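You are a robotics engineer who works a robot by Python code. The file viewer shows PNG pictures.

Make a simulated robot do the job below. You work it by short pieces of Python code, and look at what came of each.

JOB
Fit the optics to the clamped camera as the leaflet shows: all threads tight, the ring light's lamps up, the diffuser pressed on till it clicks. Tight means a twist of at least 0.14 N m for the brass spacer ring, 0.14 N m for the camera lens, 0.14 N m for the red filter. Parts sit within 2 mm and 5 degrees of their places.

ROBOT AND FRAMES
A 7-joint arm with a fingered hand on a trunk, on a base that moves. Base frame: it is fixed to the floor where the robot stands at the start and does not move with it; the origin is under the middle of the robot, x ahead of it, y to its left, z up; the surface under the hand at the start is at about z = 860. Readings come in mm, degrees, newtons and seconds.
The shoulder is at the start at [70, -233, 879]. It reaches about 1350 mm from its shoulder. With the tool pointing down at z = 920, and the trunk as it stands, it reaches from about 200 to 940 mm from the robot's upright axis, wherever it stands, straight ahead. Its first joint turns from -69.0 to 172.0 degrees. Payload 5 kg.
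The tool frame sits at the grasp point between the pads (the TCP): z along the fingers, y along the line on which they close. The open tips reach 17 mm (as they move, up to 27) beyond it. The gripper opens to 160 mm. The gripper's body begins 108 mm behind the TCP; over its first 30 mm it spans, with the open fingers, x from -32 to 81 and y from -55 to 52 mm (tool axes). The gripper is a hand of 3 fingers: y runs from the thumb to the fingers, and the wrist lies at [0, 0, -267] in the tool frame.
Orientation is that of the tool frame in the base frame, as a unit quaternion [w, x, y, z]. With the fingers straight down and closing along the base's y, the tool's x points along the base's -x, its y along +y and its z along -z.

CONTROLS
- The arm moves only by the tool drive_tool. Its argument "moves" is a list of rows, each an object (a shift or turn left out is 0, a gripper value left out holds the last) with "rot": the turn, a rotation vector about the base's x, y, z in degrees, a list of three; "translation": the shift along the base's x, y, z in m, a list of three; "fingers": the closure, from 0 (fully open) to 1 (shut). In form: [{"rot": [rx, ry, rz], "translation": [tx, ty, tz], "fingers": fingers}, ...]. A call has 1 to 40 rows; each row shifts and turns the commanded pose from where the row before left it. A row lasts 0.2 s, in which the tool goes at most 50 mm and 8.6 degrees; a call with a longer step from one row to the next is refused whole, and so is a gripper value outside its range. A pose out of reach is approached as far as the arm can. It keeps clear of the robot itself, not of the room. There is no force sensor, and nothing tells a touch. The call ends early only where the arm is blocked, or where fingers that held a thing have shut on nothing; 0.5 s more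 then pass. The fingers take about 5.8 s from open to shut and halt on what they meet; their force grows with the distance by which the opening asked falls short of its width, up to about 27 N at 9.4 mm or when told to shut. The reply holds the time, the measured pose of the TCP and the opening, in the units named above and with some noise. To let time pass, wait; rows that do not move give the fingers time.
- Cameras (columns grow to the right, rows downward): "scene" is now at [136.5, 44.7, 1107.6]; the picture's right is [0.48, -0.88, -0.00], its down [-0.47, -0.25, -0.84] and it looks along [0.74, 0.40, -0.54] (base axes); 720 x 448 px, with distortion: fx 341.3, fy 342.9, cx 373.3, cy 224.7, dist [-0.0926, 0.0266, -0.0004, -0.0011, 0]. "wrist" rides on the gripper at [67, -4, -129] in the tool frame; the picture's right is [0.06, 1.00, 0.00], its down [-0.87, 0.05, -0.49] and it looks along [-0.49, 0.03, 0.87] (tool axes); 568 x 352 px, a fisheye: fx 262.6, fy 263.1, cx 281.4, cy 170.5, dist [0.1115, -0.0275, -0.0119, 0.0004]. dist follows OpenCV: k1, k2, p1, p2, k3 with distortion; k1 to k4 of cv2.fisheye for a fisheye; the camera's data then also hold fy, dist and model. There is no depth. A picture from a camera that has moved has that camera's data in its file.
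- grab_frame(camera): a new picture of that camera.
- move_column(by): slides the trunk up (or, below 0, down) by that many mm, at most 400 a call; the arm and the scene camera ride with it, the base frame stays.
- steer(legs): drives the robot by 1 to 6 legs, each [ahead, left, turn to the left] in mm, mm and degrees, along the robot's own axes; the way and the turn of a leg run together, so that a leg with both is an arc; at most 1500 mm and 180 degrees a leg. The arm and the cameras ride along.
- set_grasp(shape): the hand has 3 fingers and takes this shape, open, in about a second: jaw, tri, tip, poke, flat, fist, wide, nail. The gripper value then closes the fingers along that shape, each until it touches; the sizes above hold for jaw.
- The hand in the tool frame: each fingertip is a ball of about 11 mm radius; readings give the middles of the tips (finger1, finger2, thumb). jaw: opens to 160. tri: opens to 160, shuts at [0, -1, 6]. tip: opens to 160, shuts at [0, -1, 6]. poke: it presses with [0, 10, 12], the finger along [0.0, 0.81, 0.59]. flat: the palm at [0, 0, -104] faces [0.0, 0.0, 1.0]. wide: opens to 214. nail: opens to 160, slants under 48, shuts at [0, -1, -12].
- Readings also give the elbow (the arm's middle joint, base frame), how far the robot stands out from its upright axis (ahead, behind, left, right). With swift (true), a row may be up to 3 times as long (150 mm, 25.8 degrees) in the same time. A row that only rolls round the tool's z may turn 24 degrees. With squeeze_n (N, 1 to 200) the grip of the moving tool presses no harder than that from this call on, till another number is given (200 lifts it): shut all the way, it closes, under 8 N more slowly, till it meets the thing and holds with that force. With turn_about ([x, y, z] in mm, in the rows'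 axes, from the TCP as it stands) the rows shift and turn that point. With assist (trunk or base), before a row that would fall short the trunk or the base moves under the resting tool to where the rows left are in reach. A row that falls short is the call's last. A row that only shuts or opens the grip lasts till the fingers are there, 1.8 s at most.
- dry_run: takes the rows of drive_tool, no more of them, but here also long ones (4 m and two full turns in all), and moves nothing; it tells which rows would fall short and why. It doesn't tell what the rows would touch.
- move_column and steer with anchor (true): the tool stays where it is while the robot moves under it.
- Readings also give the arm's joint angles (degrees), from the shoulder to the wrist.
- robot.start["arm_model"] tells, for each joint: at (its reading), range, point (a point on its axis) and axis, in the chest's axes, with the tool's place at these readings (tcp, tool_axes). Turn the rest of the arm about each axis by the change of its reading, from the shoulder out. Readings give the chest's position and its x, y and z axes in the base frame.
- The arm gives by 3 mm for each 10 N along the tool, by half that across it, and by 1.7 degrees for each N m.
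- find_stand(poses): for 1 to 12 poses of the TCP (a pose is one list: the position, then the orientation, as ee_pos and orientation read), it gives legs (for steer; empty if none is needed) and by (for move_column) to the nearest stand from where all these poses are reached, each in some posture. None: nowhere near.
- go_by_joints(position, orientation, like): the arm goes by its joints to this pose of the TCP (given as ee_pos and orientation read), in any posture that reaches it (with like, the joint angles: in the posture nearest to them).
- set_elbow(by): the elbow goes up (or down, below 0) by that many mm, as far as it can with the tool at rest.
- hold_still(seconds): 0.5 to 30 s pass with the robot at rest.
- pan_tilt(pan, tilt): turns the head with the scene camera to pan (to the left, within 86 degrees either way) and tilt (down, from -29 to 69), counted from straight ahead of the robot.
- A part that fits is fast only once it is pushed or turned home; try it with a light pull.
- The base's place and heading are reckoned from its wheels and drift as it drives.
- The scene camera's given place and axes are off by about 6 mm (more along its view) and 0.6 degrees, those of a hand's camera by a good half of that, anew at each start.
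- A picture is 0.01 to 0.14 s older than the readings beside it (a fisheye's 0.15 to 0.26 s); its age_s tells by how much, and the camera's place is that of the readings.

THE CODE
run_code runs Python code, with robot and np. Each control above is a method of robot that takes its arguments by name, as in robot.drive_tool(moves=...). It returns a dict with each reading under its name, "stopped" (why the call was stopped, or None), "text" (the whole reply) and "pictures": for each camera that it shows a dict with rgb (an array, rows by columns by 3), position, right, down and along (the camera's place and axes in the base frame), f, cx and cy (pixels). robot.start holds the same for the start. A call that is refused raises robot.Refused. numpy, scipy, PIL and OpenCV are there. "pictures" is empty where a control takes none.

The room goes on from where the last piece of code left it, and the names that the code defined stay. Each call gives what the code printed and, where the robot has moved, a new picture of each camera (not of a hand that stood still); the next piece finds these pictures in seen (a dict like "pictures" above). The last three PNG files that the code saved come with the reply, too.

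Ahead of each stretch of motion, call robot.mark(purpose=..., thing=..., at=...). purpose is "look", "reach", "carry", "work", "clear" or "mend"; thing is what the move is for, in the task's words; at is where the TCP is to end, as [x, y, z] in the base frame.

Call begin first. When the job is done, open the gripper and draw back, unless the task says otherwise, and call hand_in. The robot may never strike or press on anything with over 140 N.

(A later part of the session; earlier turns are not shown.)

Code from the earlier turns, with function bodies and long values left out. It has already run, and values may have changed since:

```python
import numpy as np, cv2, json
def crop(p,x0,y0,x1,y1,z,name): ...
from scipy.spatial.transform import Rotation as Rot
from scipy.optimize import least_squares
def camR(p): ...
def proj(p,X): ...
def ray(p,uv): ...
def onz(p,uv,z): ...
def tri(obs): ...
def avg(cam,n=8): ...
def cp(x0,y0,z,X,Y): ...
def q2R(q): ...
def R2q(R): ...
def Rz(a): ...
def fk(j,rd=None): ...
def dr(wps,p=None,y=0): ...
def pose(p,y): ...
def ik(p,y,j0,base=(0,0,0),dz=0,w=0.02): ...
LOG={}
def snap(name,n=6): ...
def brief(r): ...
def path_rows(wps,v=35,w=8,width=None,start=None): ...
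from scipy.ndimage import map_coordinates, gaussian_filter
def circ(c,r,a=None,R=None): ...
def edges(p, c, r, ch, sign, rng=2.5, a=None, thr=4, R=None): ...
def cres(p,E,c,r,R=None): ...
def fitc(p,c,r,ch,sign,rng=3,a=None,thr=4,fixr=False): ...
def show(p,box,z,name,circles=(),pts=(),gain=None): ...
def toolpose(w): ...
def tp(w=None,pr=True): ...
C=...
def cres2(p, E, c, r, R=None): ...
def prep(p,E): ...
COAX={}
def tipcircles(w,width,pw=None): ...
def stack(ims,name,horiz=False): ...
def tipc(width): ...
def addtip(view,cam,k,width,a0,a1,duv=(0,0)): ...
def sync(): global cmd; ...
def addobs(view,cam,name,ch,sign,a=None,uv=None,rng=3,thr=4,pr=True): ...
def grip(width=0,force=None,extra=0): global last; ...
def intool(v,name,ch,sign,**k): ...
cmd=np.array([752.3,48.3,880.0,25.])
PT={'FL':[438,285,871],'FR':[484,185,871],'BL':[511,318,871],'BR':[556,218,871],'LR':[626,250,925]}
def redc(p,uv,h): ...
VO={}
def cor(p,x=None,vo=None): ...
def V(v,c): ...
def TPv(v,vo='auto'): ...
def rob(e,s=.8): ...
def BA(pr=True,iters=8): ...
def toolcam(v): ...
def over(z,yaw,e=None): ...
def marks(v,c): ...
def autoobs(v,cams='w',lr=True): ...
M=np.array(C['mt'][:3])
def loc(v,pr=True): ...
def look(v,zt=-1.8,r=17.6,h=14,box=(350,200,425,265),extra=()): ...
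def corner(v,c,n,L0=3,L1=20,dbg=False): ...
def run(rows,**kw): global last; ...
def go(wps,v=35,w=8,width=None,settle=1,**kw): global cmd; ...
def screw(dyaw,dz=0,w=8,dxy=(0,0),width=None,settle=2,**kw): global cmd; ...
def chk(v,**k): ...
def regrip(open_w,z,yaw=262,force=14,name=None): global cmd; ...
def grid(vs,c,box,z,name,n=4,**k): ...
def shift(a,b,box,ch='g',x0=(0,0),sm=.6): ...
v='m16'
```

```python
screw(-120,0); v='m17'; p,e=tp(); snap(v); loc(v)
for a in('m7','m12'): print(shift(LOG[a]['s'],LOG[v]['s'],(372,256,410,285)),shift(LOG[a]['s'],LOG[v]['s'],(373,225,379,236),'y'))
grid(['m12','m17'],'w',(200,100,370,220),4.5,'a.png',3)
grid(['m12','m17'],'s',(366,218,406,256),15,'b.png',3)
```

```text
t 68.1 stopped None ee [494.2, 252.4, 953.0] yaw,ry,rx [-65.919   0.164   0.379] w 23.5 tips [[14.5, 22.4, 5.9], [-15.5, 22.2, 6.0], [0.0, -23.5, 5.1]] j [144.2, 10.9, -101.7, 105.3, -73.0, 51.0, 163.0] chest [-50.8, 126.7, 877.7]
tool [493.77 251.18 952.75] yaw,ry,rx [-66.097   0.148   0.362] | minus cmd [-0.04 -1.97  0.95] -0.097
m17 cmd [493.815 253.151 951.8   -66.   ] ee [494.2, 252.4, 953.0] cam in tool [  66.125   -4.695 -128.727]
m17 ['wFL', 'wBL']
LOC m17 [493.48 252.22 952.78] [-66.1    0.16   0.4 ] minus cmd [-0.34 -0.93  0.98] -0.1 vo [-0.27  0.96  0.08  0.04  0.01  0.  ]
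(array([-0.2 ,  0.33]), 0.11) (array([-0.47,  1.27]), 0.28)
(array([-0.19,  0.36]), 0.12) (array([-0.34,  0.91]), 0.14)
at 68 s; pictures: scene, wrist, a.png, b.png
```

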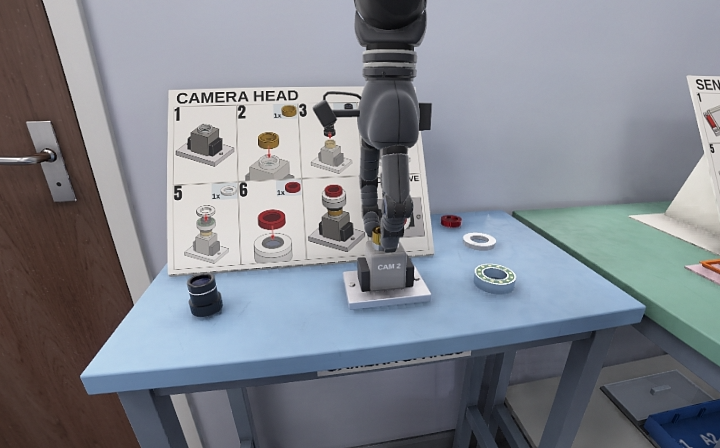

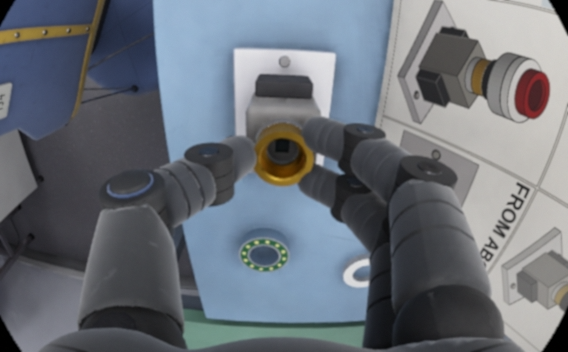

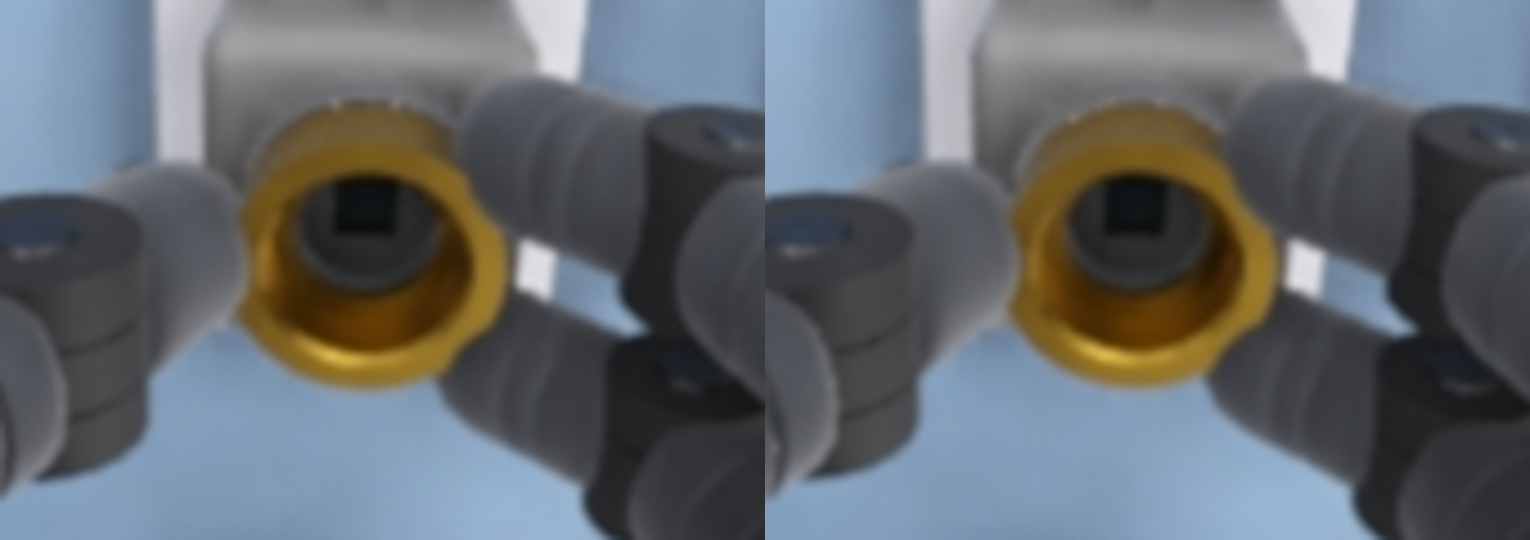

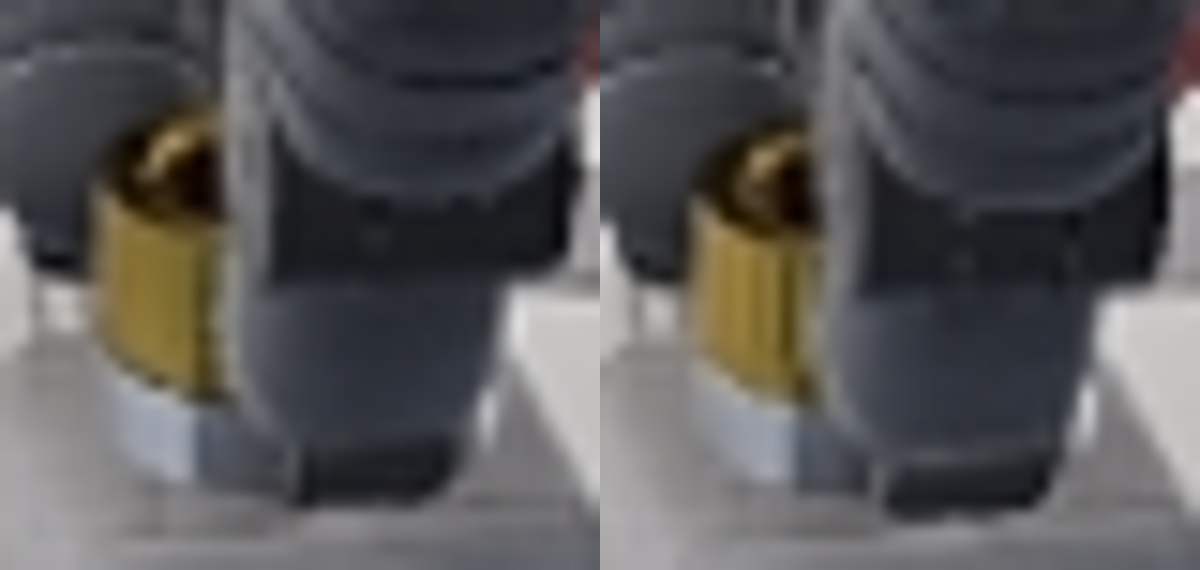

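```python
cmd[:3]+=[.3,-.7,.3]
regrip(44,951.6,name='m18'); snap('m19'); loc('m19')
screw(-104,-.2); v='m20'; p,e=tp(); snap(v); loc(v)
for a,b,boxes in(('m14','m19',[(388,223,398,238)]),('m15','m20',[(374,223,385,237)])):
    ref=shift(LOG[a]['s'],LOG[b]['s'],(372,256,410,285))
    print(a,b,'ref',ref,[shift(LOG[a]['s'],LOG[b]['s'],bx,'y') for bx in boxes])
grid(['m14','m15','m19','m20'],'w',(200,100,370,220),4.5,'a.png',2)
grid(['m14','m15','m19','m20'],'s',(366,218,406,256),15,'b.png',2)
```

```text
t 72.8 stopped None ee [495.9, 251.5, 952.6] yaw,ry,rx [-97.866   0.151   0.173] w 41.9 tips [[14.8, 33.1, 6.7], [-15.2, 31.8, 6.0], [-0.8, -33.5, 5.2]] j [169.1, -0.4, -136.0, 109.0, -15.6, 61.8, -142.3] chest [-52.0, 126.4, 877.9]
m18 cmd [494.176 254.148 951.6   262.   ] ee [495.9, 251.5, 952.6] cam in tool [  69.499   -3.989 -129.706]
m18 ['wFL', 'wBL']
LOC m18 [494.47 253.13 953.4 ] [262.03  -0.04   0.15] minus cmd [ 0.29 -1.02  1.8 ] 0.03 vo [-2.09 -0.8   0.08 -0.03  0.08 -0.  ]
t 74.4 stopped None ee [494.9, 252.3, 952.0] yaw,ry,rx [-98.027   0.15    0.173] w 23.7 tips [[15.0, 21.8, 6.3], [-15.4, 21.6, 6.0], [-0.2, -24.1, 5.4]] j [169.1, -0.5, -136.0, 109.1, -15.6, 61.7, -142.1] chest [-52.4, 126.6, 878.0]
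m19 cmd [494.176 254.148 951.6   262.   ] ee [494.9, 252.3, 952.0] cam in tool [  67.821   -5.968 -129.105]
m19 ['wFL', 'wBL', 'wLR']
LOC m19 [493.46 253.4  951.75] [261.91  -0.05   0.21] minus cmd [-0.72 -0.75  0.15] -0.09 vo [ 0.02 -0.07 -0.31  0.02 -0.   -0.07]
t 77.5 stopped None ee [498.2, 254.1, 952.5] yaw,ry,rx [158.549   0.204   0.155] w 23.9 tips [[15.0, 21.8, 6.3], [-15.0, 23.9, 5.0], [-0.2, -24.1, 5.4]] j [150.3, 9.2, -109.9, 105.8, -62.1, 54.6, -58.3] chest [-51.6, 126.3, 878.4]
tool [497.12 255.05 952.59] yaw,ry,rx [158.47    0.259  -0.009] | minus cmd [-0.08  0.79  1.19] 0.47
m20 cmd [497.206 254.26  951.4   158.   ] ee [498.2, 254.1, 952.5] cam in tool [  65.638   -4.785 -129.078]
m20 ['wFR', 'wBL', 'wBR']
LOC m20 [497.7  254.8  952.77] [158.54   0.24  -0.  ] minus cmd [0.5  0.54 1.37] 0.54 vo [ 0.56 -0.18  0.2   0.01 -0.02  0.07]
m14 m19 ref (array([ 0.02, -0.38]), 0.09) [(array([0.11, 0.05]), 0.09)]
m15 m20 ref (array([-0.26, -0.05]), 0.09) [(array([-0.38,  0.35]), 0.17)]
at 78 s; pictures: scene, wrist, a.png, b.png
```

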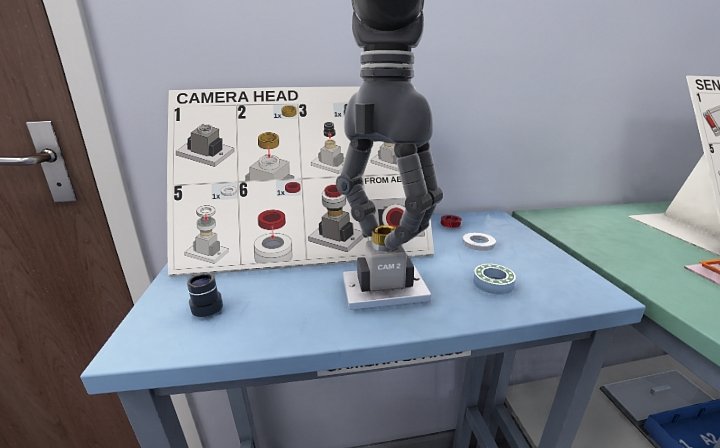

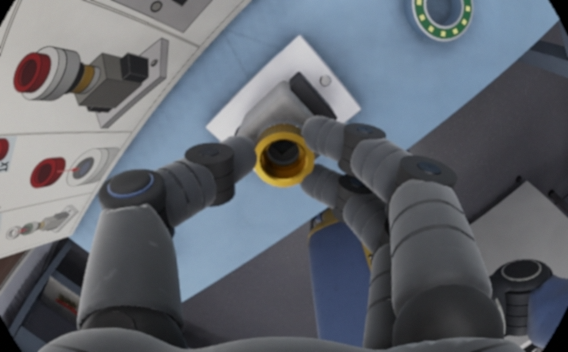

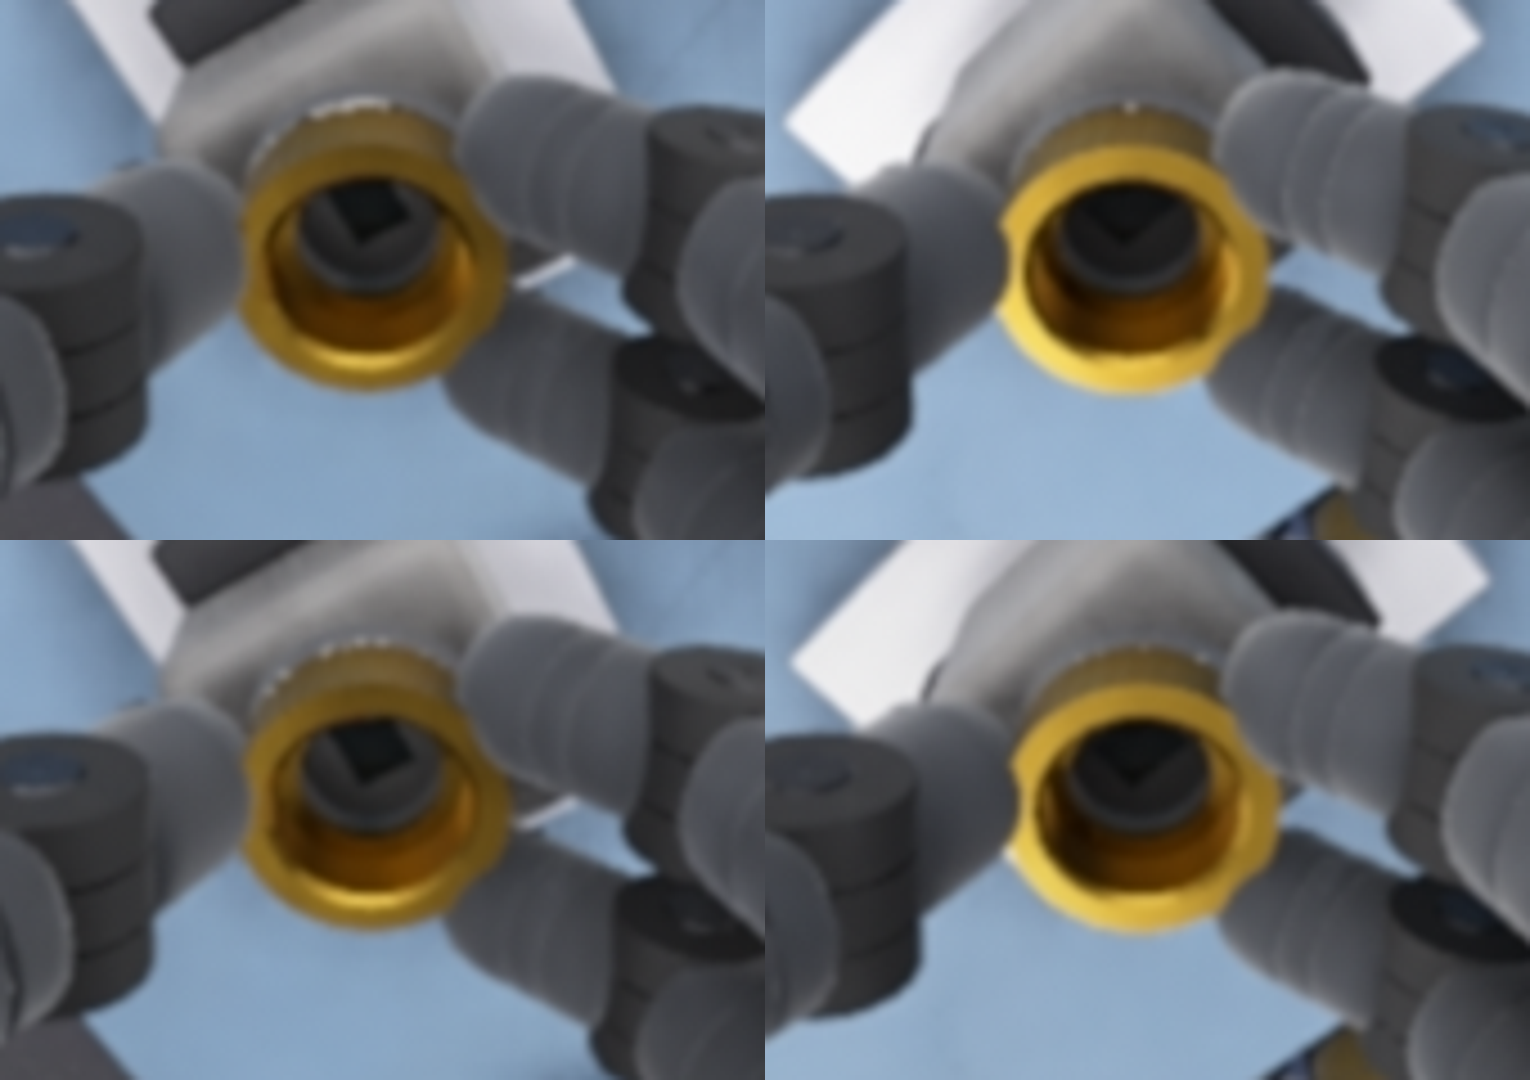

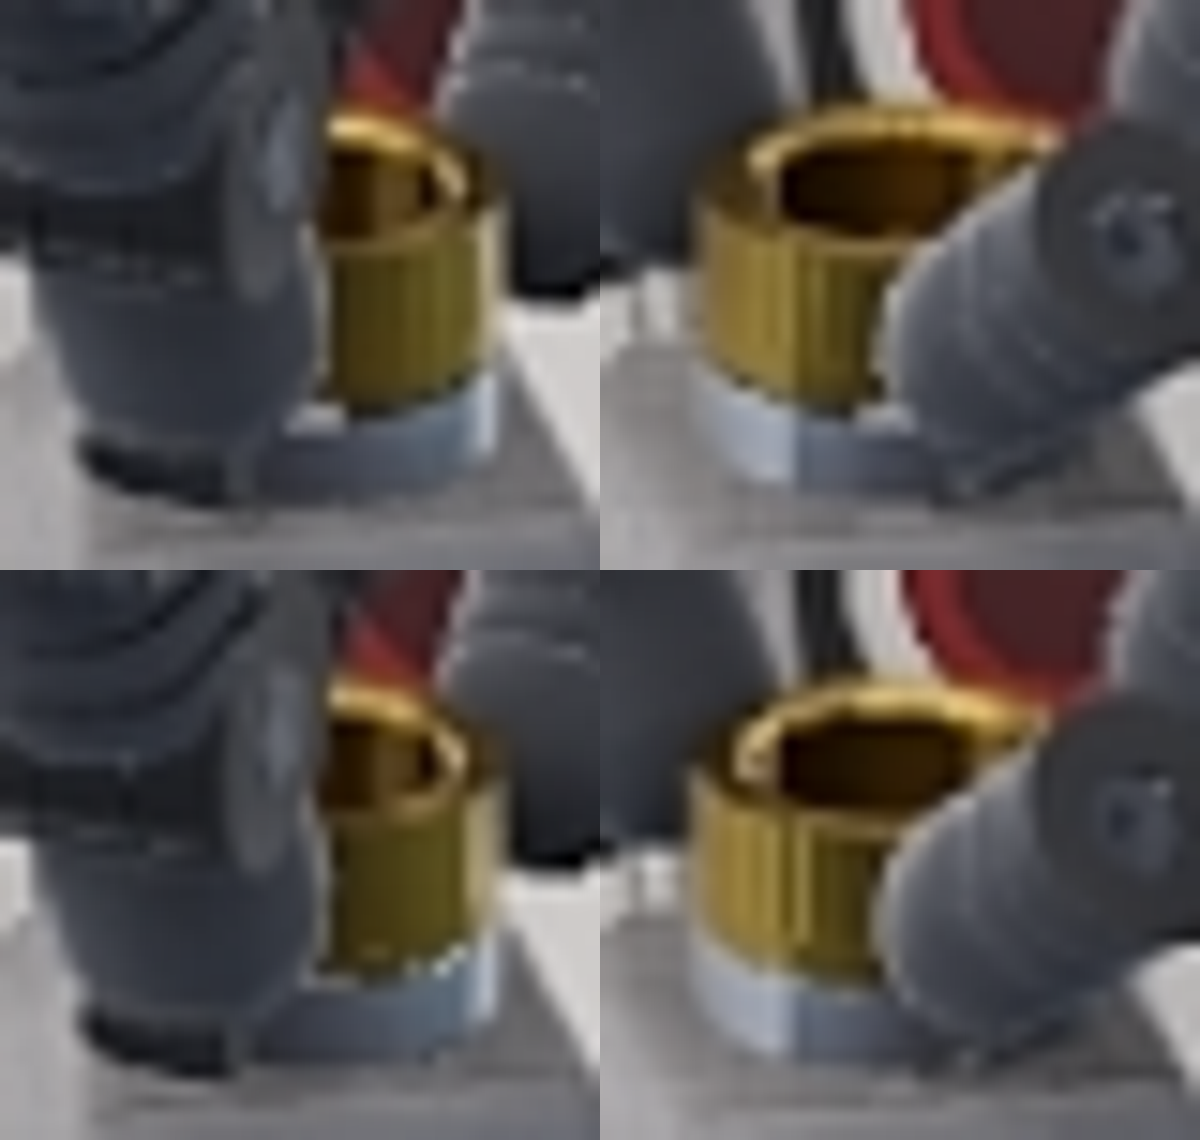

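```python
screw(-32,0,w=6); v='m21'; p,e=tp(); snap(v); loc(v)
grid(['m19','m20','m21'],'w',(220,100,350,220),4.5,'a.png',3)
grid(['m20','m21'],'s',(366,218,406,256),15,'b.png',2)
def fing(v,ref='m9'):
    return [shift(LOG[ref]['w'],LOG[v]['w'],b)[0] for b in((192,150,232,175),(340,130,375,160),(335,177,362,205))]
for u in('m10','m11','m12','m15','m16','m17','m19','m20','m21'): print(u,fing(u))
```

```text
t 79.2 stopped None ee [502.3, 249.1, 950.3] yaw,ry,rx [126.255  -0.104   0.204] w 23.3 tips [[15.0, 15.5, 4.6], [-15.0, 25.2, 5.6], [0.1, -22.8, 5.0]] j [147.7, 10.2, -106.5, 105.6, -67.3, 52.5, -28.2] chest [-50.6, 123.9, 877.4]
tool [500.83 250.34 952.14] yaw,ry,rx [126.271  -0.083   0.218] | minus cmd [ 3.19 -2.95  0.74] 0.271
m21 cmd [497.639 253.292 951.4   126.   ] ee [502.3, 249.1, 950.3] cam in tool [  65.174   -3.589 -130.806]
m21 ['wFR', 'wBR', 'wLR']
LOC m21 [501.23 249.41 950.87] [126.44  -0.14   0.15] minus cmd [ 3.6  -3.88 -0.53] 0.44 vo [ 0.44 -0.65 -1.16 -0.07 -0.05  0.17]
m10 [array([ 0.65, -0.06]), array([-0.81,  0.48]), array([-0.57, -0.09])]
m11 [array([-3.61, -2.71]), array([0.53, 0.16]), array([-0.13, -0.15])]
m12 [array([-0.97, -0.28]), array([-0.  ,  0.28]), array([-0.29,  0.14])]
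m15 [array([-0.18,  0.09]), array([-1.79,  0.06]), array([-1.32, -0.04])]
m16 [array([-2.86, -3.05]), array([0.42, 0.  ]), array([0.45, 0.36])]
m17 [array([ 0.22, -0.78]), array([0.34, 0.1 ]), array([0.87, 0.66])]
m19 [array([ 1.24, -0.32]), array([0.38, 0.2 ]), array([0.83, 0.25])]
m20 [array([2.25, 0.35]), array([-0.28,  0.2 ]), array([1.21, 0.86])]
m21 [array([-0.76, -1.62]), array([-7.74,  0.1 ]), array([2.17, 6.69])]
at 79 s; pictures: scene, wrist, a.png, b.png
```

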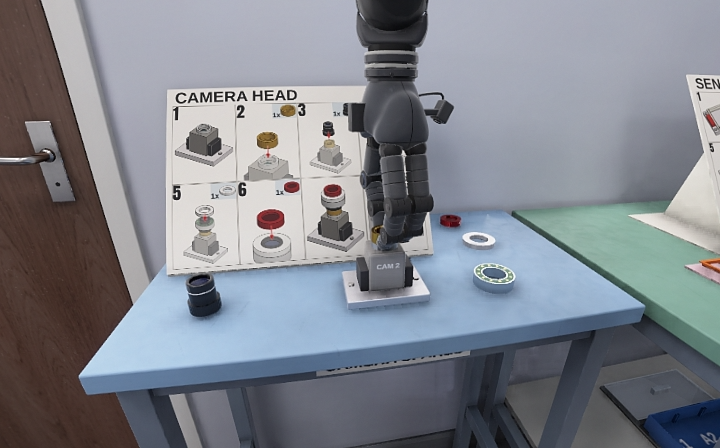

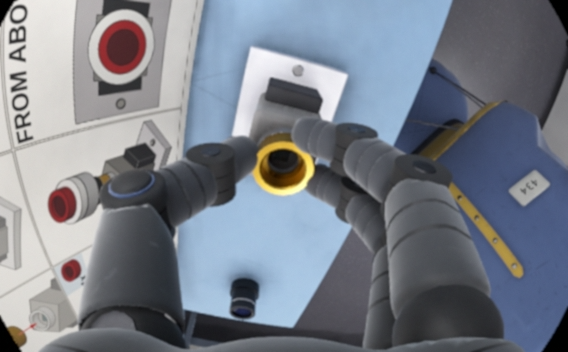

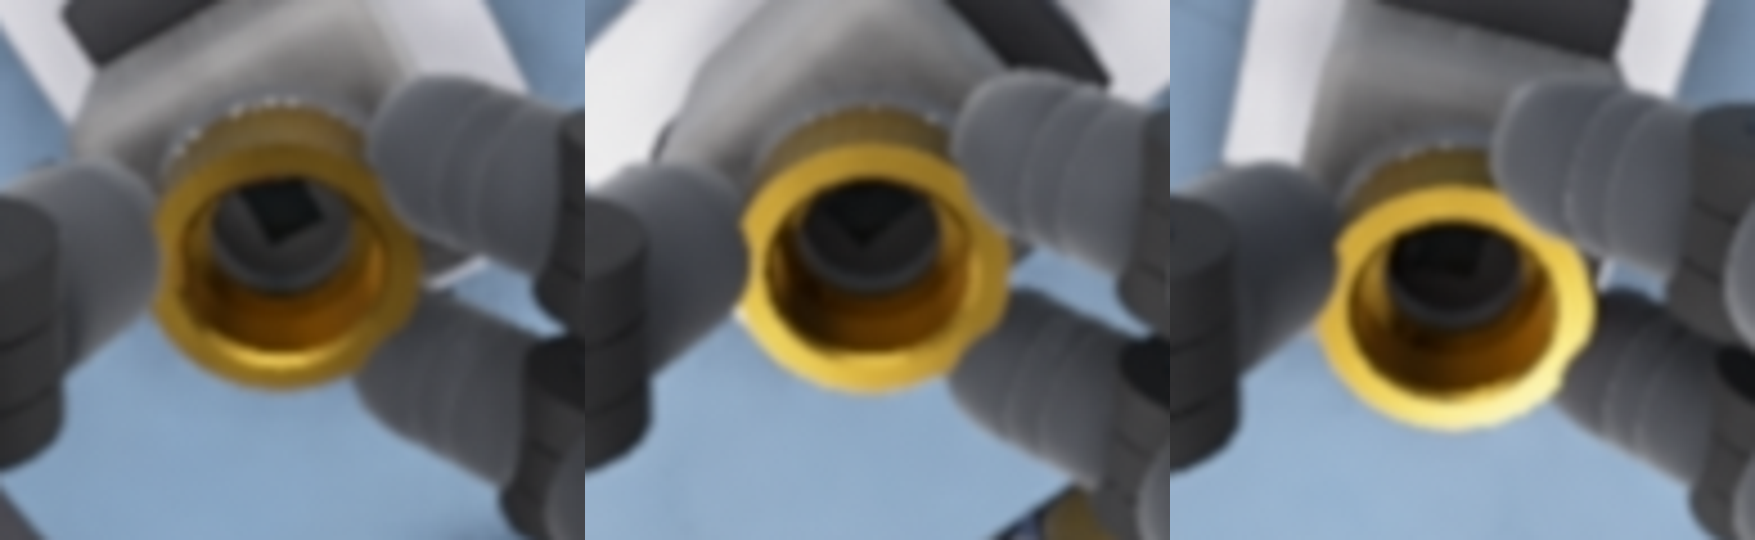

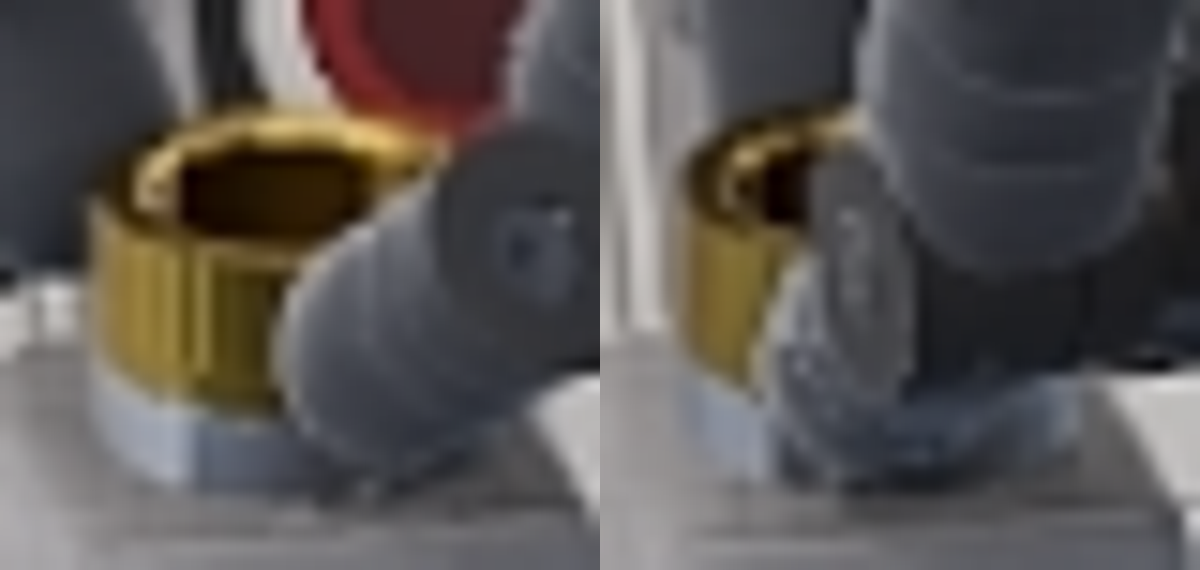

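```python
grip(42,extra=2); v='m22'; p,e=tp(); snap(v); loc(v)
nT=np.array([.906,.423,0])
def relpose(a,b,pr=True):
    # dense alignment of two nearby wrist pictures on plate, leaflet and table edges
    pa=V(a,'w'); pb=V(b,'w'); Ia=gaussian_filter(np.log(pa['img'].mean(2)+20),1); Ib=gaussian_filter(np.log(pb['img'].mean(2)+20),1)
    Ia-=gaussian_filter(Ia,4); Ib-=gaussian_filter(Ib,4)
    gy,gx=np.gradient(Ia); mask=np.ones(Ia.shape,np.uint8)
    cv2.fillPoly(mask,[np.array([(50,352),(75,170),(150,125),(230,112),(300,100),(420,110),(510,165),(530,352)])],0)
    yy,xx=np.mgrid[:352,:568]; mask[(np.hypot(xx-281,yy-170)>285)|(yy<8)|(yy>335)|(xx<8)|(xx>560)]=0
    ys,xs=np.nonzero((np.hypot(gx,gy)>.012)&(mask>0)); uv=np.c_[xs,ys].astype(float); d=ray(pa,uv); o=pa['position']
    X=o+d*((861.4-o[2])/d[:,2])[:,None]; n_=X@nT; t_=X@np.array([.423,-.906,0])
    Xp=o+d*((871.5-o[2])/d[:,2])[:,None]; onp=(np.abs((Xp-M)@nT)<46)&(np.abs((Xp-M)@np.array([.423,-.906,0]))<61)
    inner=(np.abs((Xp-M)@nT)<35)&(np.abs((Xp-M)@np.array([.423,-.906,0]))<44)
    nb=np.array([.906*.874,.423*.874,-.486]); tb=((np.array(PT['LR'])-o)@nb)/(d@nb); Xb=o+d*tb[:,None]; tt=Xb@np.array([.423,-.906,0])
    onb=(tb>0)&(Xb[:,2]>862)&(Xb[:,2]<1125)&(tt<88)&(tt>-330)
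    ont=(d[:,2]<0)&(n_>440)&(n_<820)&(t_>-350)&(t_<330)
    X[onp]=Xp[onp]; X[onb]=Xb[onb]; ok=(onb|ont)&~inner; X=X[ok]; T=Ia[ys[ok],xs[ok]]
    def f(x):
        u=proj(cor(LOG[b]['w'],None,x),X); return map_coordinates(Ib,[u[:,1],u[:,0]],order=1,mode='nearest')-T
    r=least_squares(f,VO.get((b,'w'),np.zeros(6)),loss='soft_l1',f_scale=.005,x_scale=[1,1,1,.1,.1,.1],diff_step=None)
    ta,Ra=TPv(a); tb_,Rb=TPv(b,r.x); rv=np.degrees(Rot.from_matrix(Rb@Ra.T).as_rotvec())
    if pr: print(a,'->',b,len(X),'dp',(tb_-ta).round(2),'drot',rv.round(3),'res',round(np.std(r.fun)/np.std(T),3))
    return r.x
relpose('m21','m22'); relpose('m15','m20'); relpose('m10','m15'); relpose('m6','m11'); relpose('m11','m16'); relpose('m7','m12');relpose('m12','m17');relpose('m18','m19');
```

```text
t 80.8 stopped None ee [500.3, 251.6, 951.7] yaw,ry,rx [126.101  -0.206   0.152] w 41.9 tips [[14.4, 32.1, 6.3], [-14.4, 31.2, 7.3], [0.0, -33.1, 4.8]] j [147.6, 10.1, -106.3, 105.6, -67.3, 52.7, -27.8] chest [-50.4, 126.1, 877.8]
tool [498.35 252.47 950.94] yaw,ry,rx [126.104  -0.026   0.173] | minus cmd [ 0.71 -0.83 -0.46] 0.104
m22 cmd [497.639 253.292 951.4   126.   ] ee [500.3, 251.6, 951.7] cam in tool [  65.426   -3.232 -128.089]
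m22 ['wFR', 'wBR', 'wLR']
LOC m22 [498.22 251.98 950.81] [126.2   -0.03   0.14] minus cmd [ 0.58 -1.31 -0.59] 0.2 vo [-0.06 -0.34 -0.09 -0.03 -0.01  0.09]
m21 -> m22 20709 dp [-2.93  2.65  0.23] drot [-0.039  0.177 -0.336] res 0.132
m15 -> m20 23199 dp [ 0.28  1.43 -0.63] drot [-0.022 -0.003  0.145] res 0.081
m10 -> m15 23330 dp [-0.41 -0.2  -0.05] drot [-0.182 -0.11  -0.073] res 0.07
m6 -> m11 12763 dp [ 0.23  0.1  -1.11] drot [-0.162 -0.216 -0.132] res 0.07
m11 -> m16 12779 dp [ 0.41  0.33 -0.02] drot [-0.302  0.033  0.18 ] res 0.088
m7 -> m12 19076 dp [ 0.19 -0.29 -0.81] drot [-0.071  0.093 -0.012] res 0.062
m12 -> m17 19103 dp [-0.71 -0.24 -0.09] drot [-0.052 -0.188 -0.119] res 0.07
m18 -> m19 18552 dp [-0.65  0.37 -1.02] drot [ 0.017  0.092 -0.215] res 0.074
at 81 s; pictures: scene, wrist
```

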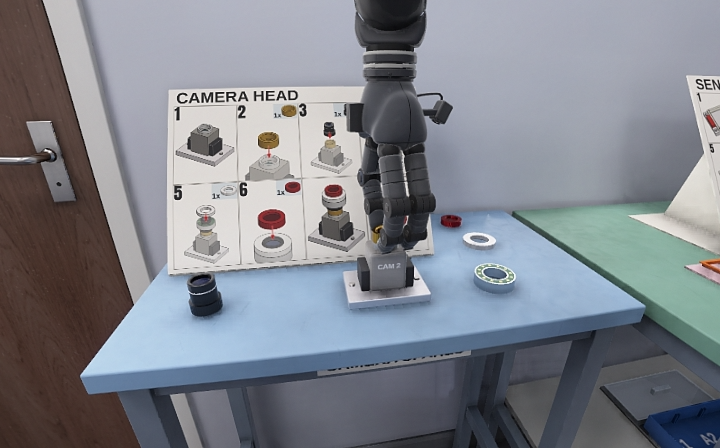

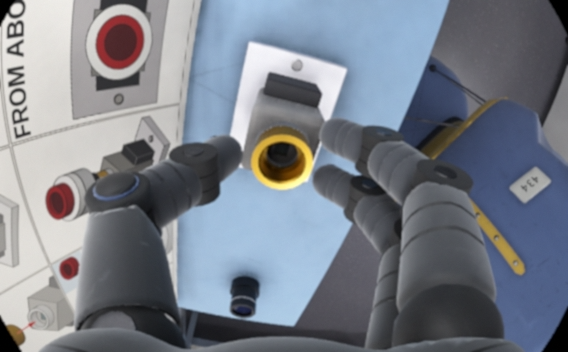

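```python
def syaw(a,b):
    print('scene shift near/far',shift(LOG[a]['s'],LOG[b]['s'],(345,285,435,312))[0],shift(LOG[a]['s'],LOG[b]['s'],(175,90,300,260))[0],'given rot',np.degrees(Rot.from_matrix(camR(LOG[b]['s'])@camR(LOG[a]['s']).T).as_rotvec()))
syaw('m21','m22')
robot.mark(purpose='work',thing='brass spacer ring: final tightening',at=[497,253,951])
grip(0,23,1); snap('m23'); loc('m23')
screw(-10,0,w=4); tp(); snap('m24'); loc('m24')
grid(['m22','m23','m24'],'w',(220,100,350,220),4.5,'a.png',3)
```

```text
scene shift near/far [ 0.85 -0.01] [1.12 0.13] given rot [-0.047 -0.059  0.015]
t 82.7 stopped None ee [500.5, 251.6, 951.4] yaw,ry,rx [126.255  -0.001   0.256] w 24.9 tips [[15.2, 20.2, 5.3], [-14.9, 22.4, 5.8], [0.0, -24.9, 4.8]] j [147.6, 10.1, -106.3, 105.6, -67.2, 52.7, -27.8] chest [-50.3, 126.2, 877.8]
m23 cmd [497.639 253.292 951.4   126.   ] ee [500.5, 251.6, 951.4] cam in tool [  64.955   -2.964 -128.327]
m23 ['wFR', 'wBR', 'wLR']
LOC m23 [498.45 252.   950.47] [126.23  -0.02   0.14] minus cmd [ 0.81 -1.29 -0.93] 0.23 vo [-0.07 -0.39 -0.14 -0.03 -0.01  0.08]
t 83.9 stopped None ee [500.2, 250.5, 951.0] yaw,ry,rx [116.755   0.158  -0.038] w 23.7 tips [[15.1, 19.1, 4.9], [-14.8, 24.2, 7.1], [-0.4, -23.2, 3.6]] j [146.7, 10.1, -105.4, 105.1, -69.3, 52.5, -19.4] chest [-50.2, 125.7, 877.8]
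tool [498.96 250.88 950.93] yaw,ry,rx [116.557   0.313  -0.25 ] | minus cmd [ 1.31 -2.08 -0.47] 0.557
m24 cmd [497.657 252.957 951.4   116.   ] ee [500.2, 250.5, 951.0] cam in tool [  65.847   -3.362 -129.053]
m24 ['wFR', 'wBR', 'wLR']
LOC m24 [499.25 251.   950.51] [116.66   0.28  -0.27] minus cmd [ 1.59 -1.96 -0.89] 0.66 vo [ 0.32  0.22 -0.39 -0.02 -0.03  0.1 ]
at 84 s; pictures: scene, wrist, a.png
```

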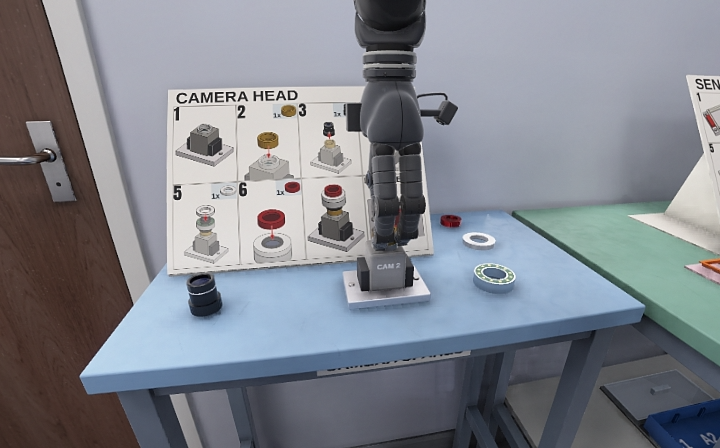

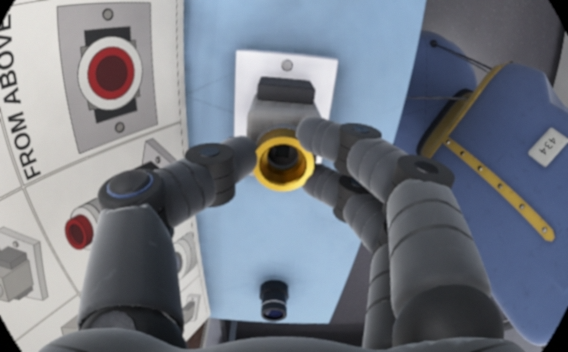

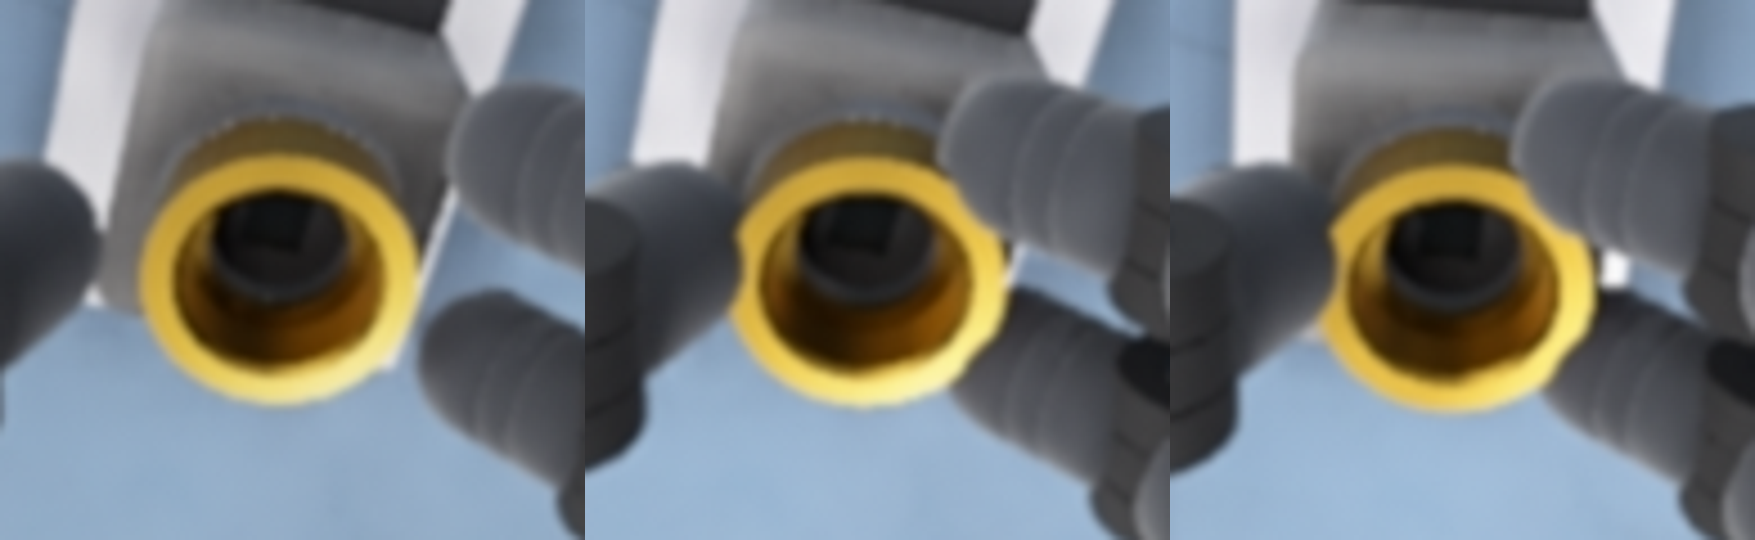

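```python
C['spt']=list(M+[0,0,14.5])+[17.6]; COAX['spt']='mt'
addobs('m22','w','spt','y',-1)
for v in ('m6','m11','m16'):
    addobs(v,'w','dfi','r',1,rng=3); addobs(v,'w','red','red',-1,rng=3,a=np.arange(-110,70,5))
for v in ('m7','m12','m9'):
    addobs(v,'w','rli','r',1,rng=2,a=np.arange(0,360,5) if v!='m9' else np.arange(120,330,5))
BA(); M=np.array(C['mt'][:3])
show(V('m22','w'),(215,268,275,328),14,'a.png',gain=.6)
show(V('m22','s'),(175,262,235,322),14,'b.png',gain=.6)
show(V('m16','w'),(25,80,95,220),7,'c.png',circles=[(C[n][:3],C[n][3]) for n in('red','df','dfi')],gain=.7);
```

```text
m22 w spt [495.593 253.059 950.342] 17.55 72 0.1
m6 w dfi [685.661 121.555 869.366] 16.46 72 0.09
m6 w red [756.984 176.421 877.74 ] 20.07 36 0.01
m11 w dfi [687.56  120.106 869.366] 16.54 72 0.01
m11 w red [759.229 175.552 877.74 ] 20.25 36 0.09
m16 w dfi [684.823 120.25  869.366] 16.42 72 0.0
m16 w red [756.54  174.919 877.74 ] 20.09 36 0.02
m7 w rli [551.033 106.187 876.696] 15.8 72 0.1
m12 w rli [552.639 102.018 876.696] 15.92 72 0.1
m9 w rli [551.194 103.119 876.696] 15.69 42 0.1
w [ 0.41  0.45 -1.96  0.06  0.12  0.1   0.17 -1.01 -0.59] [0.29 0.32 0.58 0.11 0.14 0.07 0.17 0.72 0.56]
s [-9.91 -2.99  4.2  -0.2   0.22 -0.05 -0.05  0.23 -0.44] [1.01 1.13 1.65 0.18 0.17 0.08 0.28 0.91 0.92]
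rt [10.03 10.71  0.06] [0.23 0.32 0.22]
('sp1', 'w') [ 0.62  0.16 -0.83 -0.03 -0.04  0.04] [0.42 0.41 0.4  0.06 0.06 0.05]
('o', 'sp') [751.74  49.56 878.11  17.7 ] [0.42 0.37 0.61 0.06]
('sp2', 'w') [-0.18  0.1  -1.18 -0.04 -0.01  0.01] [0.39 0.38 0.37 0.06 0.06 0.05]
('start', 'w') [ 0.1   1.1   0.18  0.09  0.01 -0.04] [0.45 0.43 0.43 0.06 0.06 0.05]
('o', 'df') [686.2  121.49 869.25  29.23] [0.29 0.29 0.52 0.08]
('o', 'dfi') [686.19 121.48 869.25  16.6 ] [0.29 0.29 0.52 0.05]
('o', 'red') [760.3  176.8  875.32  21.04] [0.62 0.39 0.8  0.19]
('o', 'rl') [551.68 102.63 876.49  29.62] [0.29 0.3  0.58 0.17]
('o', 'rli') [551.68 102.63 876.48  15.91] [0.28 0.3  0.58 0.09]
('sp3', 'w') [ 0.53 -0.01  1.02  0.01 -0.02 -0.02] [0.38 0.38 0.35 0.06 0.07 0.06]
('m1', 'w') [ 0.64  0.2   0.33  0.04 -0.04 -0.  ] [0.33 0.33 0.41 0.06 0.06 0.06]
('o', 'mti') [495.9  253.24 935.91  12.4 ] [0.2  0.2  0.53 0.11]
('o', 'mt') [495.88 253.23 935.91  17.17] [0.2  0.2  0.53 0.15]
('sp4', 'w') [-0.5  -0.95  0.56 -0.    0.02 -0.04] [0.37 0.38 0.35 0.06 0.07 0.06]
('m22', 'w') [ 0.23 -0.15  0.27 -0.03  0.02 -0.02] [0.32 0.31 0.38 0.06 0.06 0.06]
('o', 'spt') [495.84 253.19 950.13  17.6 ] [0.22 0.22 0.72 0.1 ]
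('m6', 'w') [-0.37  0.03  0.5   0.   -0.01 -0.01] [0.35 0.35 0.43 0.06 0.06 0.05]
('m11', 'w') [-0.56  0.91 -0.55  0.05  0.04 -0.03] [0.35 0.35 0.43 0.06 0.06 0.05]
('m16', 'w') [ 0.11  0.55  0.31  0.   -0.03  0.14] [0.35 0.35 0.44 0.06 0.06 0.05]
('m7', 'w') [-0.09 -2.12  0.46 -0.1  -0.    0.04] [0.33 0.32 0.39 0.06 0.07 0.05]
('m12', 'w') [-0.62  0.32 -0.32  0.03  0.03 -0.03] [0.33 0.32 0.39 0.06 0.07 0.05]
('m9', 'w') [ 0.28  0.   -0.06 -0.03 -0.01 -0.02] [0.32 0.3  0.32 0.06 0.06 0.05]
('o', 'FR') [483.21 187.19 871.6 ] [0.2  0.21 0.56]
('o', 'BL') [508.53 319.61 871.55] [0.21 0.21 0.57]
('o', 'LR') [619.13 263.21 921.06] [0.26 0.2  0.5 ]
('o', 'BR') [555.1  220.63 871.62] [0.18 0.18 0.56]
('o', 'FL') [436.77 285.92 871.53] [0.25 0.23 0.57]
('m2', 'w') [-0.24 -0.12  0.14 -0.    0.01 -0.02] [0.33 0.31 0.36 0.07 0.06 0.06]
('m3', 'w') [-0.65 -0.49  0.85 -0.02  0.02 -0.03] [0.33 0.31 0.36 0.07 0.06 0.06]
('m4', 'w') [-0.39  0.18 -0.07  0.01  0.01 -0.02] [0.33 0.31 0.35 0.07 0.06 0.06]
('m8', 'w') [ 0.68 -0.41 -0.15 -0.02 -0.02  0.01] [0.33 0.31 0.35 0.07 0.06 0.06]
('m10', 'w') [-0.3  -0.03  0.6   0.01  0.02  0.04] [0.34 0.34 0.46 0.07 0.07 0.06]
('m13', 'w') [ 0.46 -0.28 -0.97 -0.01 -0.01  0.01] [0.33 0.31 0.35 0.07 0.06 0.06]
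('m14', 'w') [-0.69 -0.21 -0.34  0.    0.02 -0.04] [0.32 0.31 0.35 0.07 0.06 0.06]
('m15', 'w') [ 0.24  0.81 -0.71  0.04 -0.02  0.01] [0.34 0.34 0.46 0.07 0.07 0.06]
('m17', 'w') [ 0.18  1.24 -0.06  0.05 -0.01 -0.  ] [0.33 0.33 0.56 0.07 0.07 0.07]
('m18', 'w') [-1.6  -0.56  0.01 -0.02  0.06 -0.01] [0.33 0.33 0.57 0.07 0.07 0.07]
('m19', 'w') [ 0.51  0.25 -0.04  0.02 -0.03 -0.04] [0.33 0.31 0.35 0.07 0.06 0.06]
('m20', 'w') [ 0.59 -0.06 -0.    0.   -0.02  0.01] [0.33 0.34 0.45 0.07 0.07 0.06]
('m21', 'w') [ 0.55 -0.65 -0.54 -0.04 -0.03  0.05] [0.33 0.33 0.38 0.07 0.07 0.06]
('m23', 'w') [ 0.05 -0.37  0.39 -0.01  0.   -0.01] [0.33 0.33 0.38 0.07 0.07 0.06]
('m24', 'w') [ 0.39  0.24  0.15  0.01 -0.01  0.01] [0.34 0.33 0.38 0.07 0.07 0.06]
3 [(('start', 'w', 'dfi'), 0.31), (('start', 'w', 'red'), 0.42), (('sp2', 's', 'rl'), 0.35), (('m1', 'w', 'mti'), 0.73), (('m1', 'w', 'mt'), 0.44), (('m1', 's', 'mti'), 0.36), (('sp2', 's', 'mti'), 0.53), (('start', 's', 'mti'), 0.42), (('m1', 's', 'BL', 'p'), 0.38), (('sp1', 'w', 'LR', 'p'), 0.45), (('start', 'w', 'LR', 'p'), 0.43), (('m10', 'w', 'BL', 'p'), 0.44), (('m16', 'w', 'BR', 'p'), 0.32), (('start', 's', 0, 't'), 0.35), (('start', 's', 1, 't'), 0.45), (('start', 'w', 2, 't'), 0.63), (('start', 'w', 0, 't'), 0.59), (('start', 'w', 1, 't'), 0.5), (('sp1', 'w', 0, 't'), 0.59), (('sp2', 'w', 0, 't'), 0.34), (('sp2', 'w', 1, 't'), 0.38), (('sp1', 'w', 2, 't'), 0.47)]
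at 84 s; pictures: a.png, b.png, c.png
```

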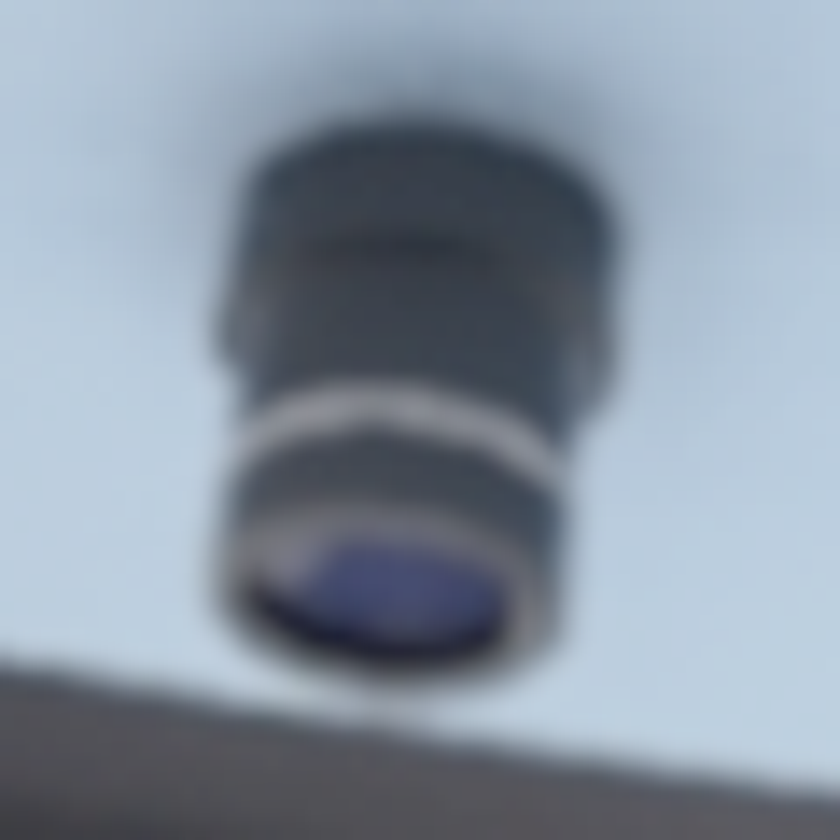

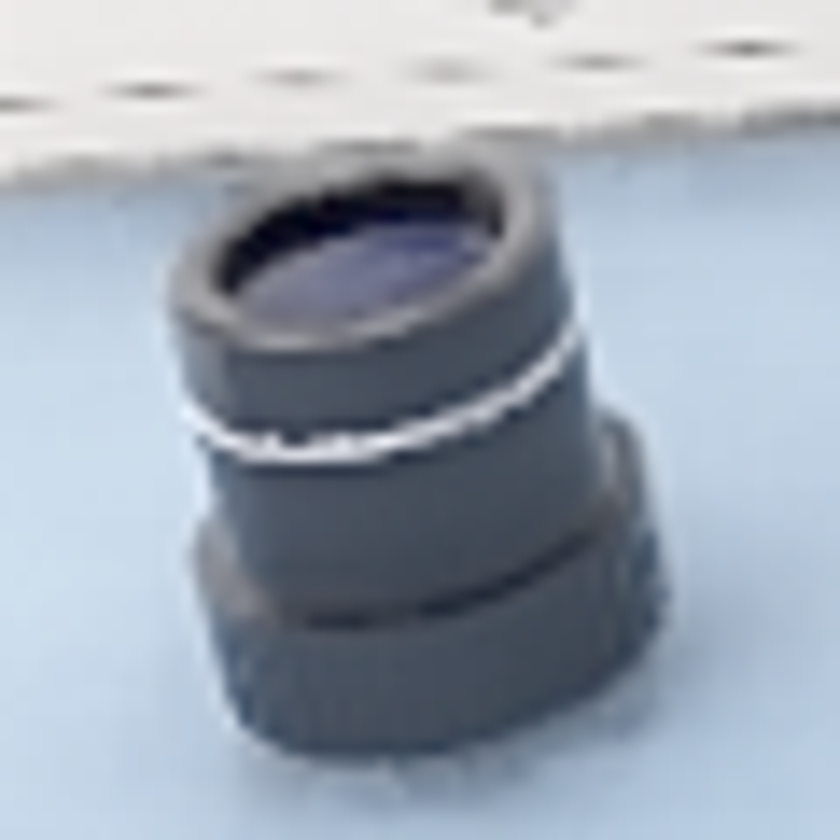

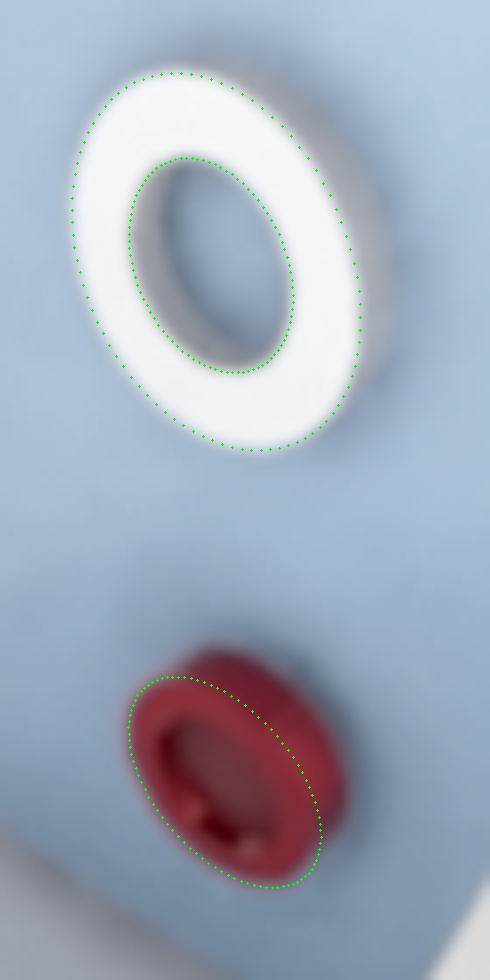

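```python
X,e=tri([(V('m22','w'),np.array(cp(215,268,14,388,597))),(V('m22','s'),np.array(cp(175,262,14,363,250)))]); print(X,e)
def lensc(X,R=None):
    R=np.eye(3) if R is None else R
    return [(X,15.5,R),(X,12.6,R),(X-R[:,2]*10,15.6,R),(X-R[:,2]*24,19,R),(X-R[:,2]*37,19,R),(X-R[:,2]*40.5,12.4,R)]
stack([show(V('m22','w'),(215,268,275,328),13,None,gain=.6,circles=lensc(X)),show(V('m22','s'),(175,262,235,322),13,None,gain=.6,circles=lensc(X))],'a.png',True)
C['ln']=list(X)+[15.5]
print('board distance',(np.array(PT['LR'])-X)@nT, X@np.array([.423,-.906,0]))
```

```text
[385.996 461.482 905.229] [array([-0.412,  0.882]), array([0.59 , 0.781])]
board distance 127.35069254792019 -254.8266301620891
at 84 s; pictures: a.png
```

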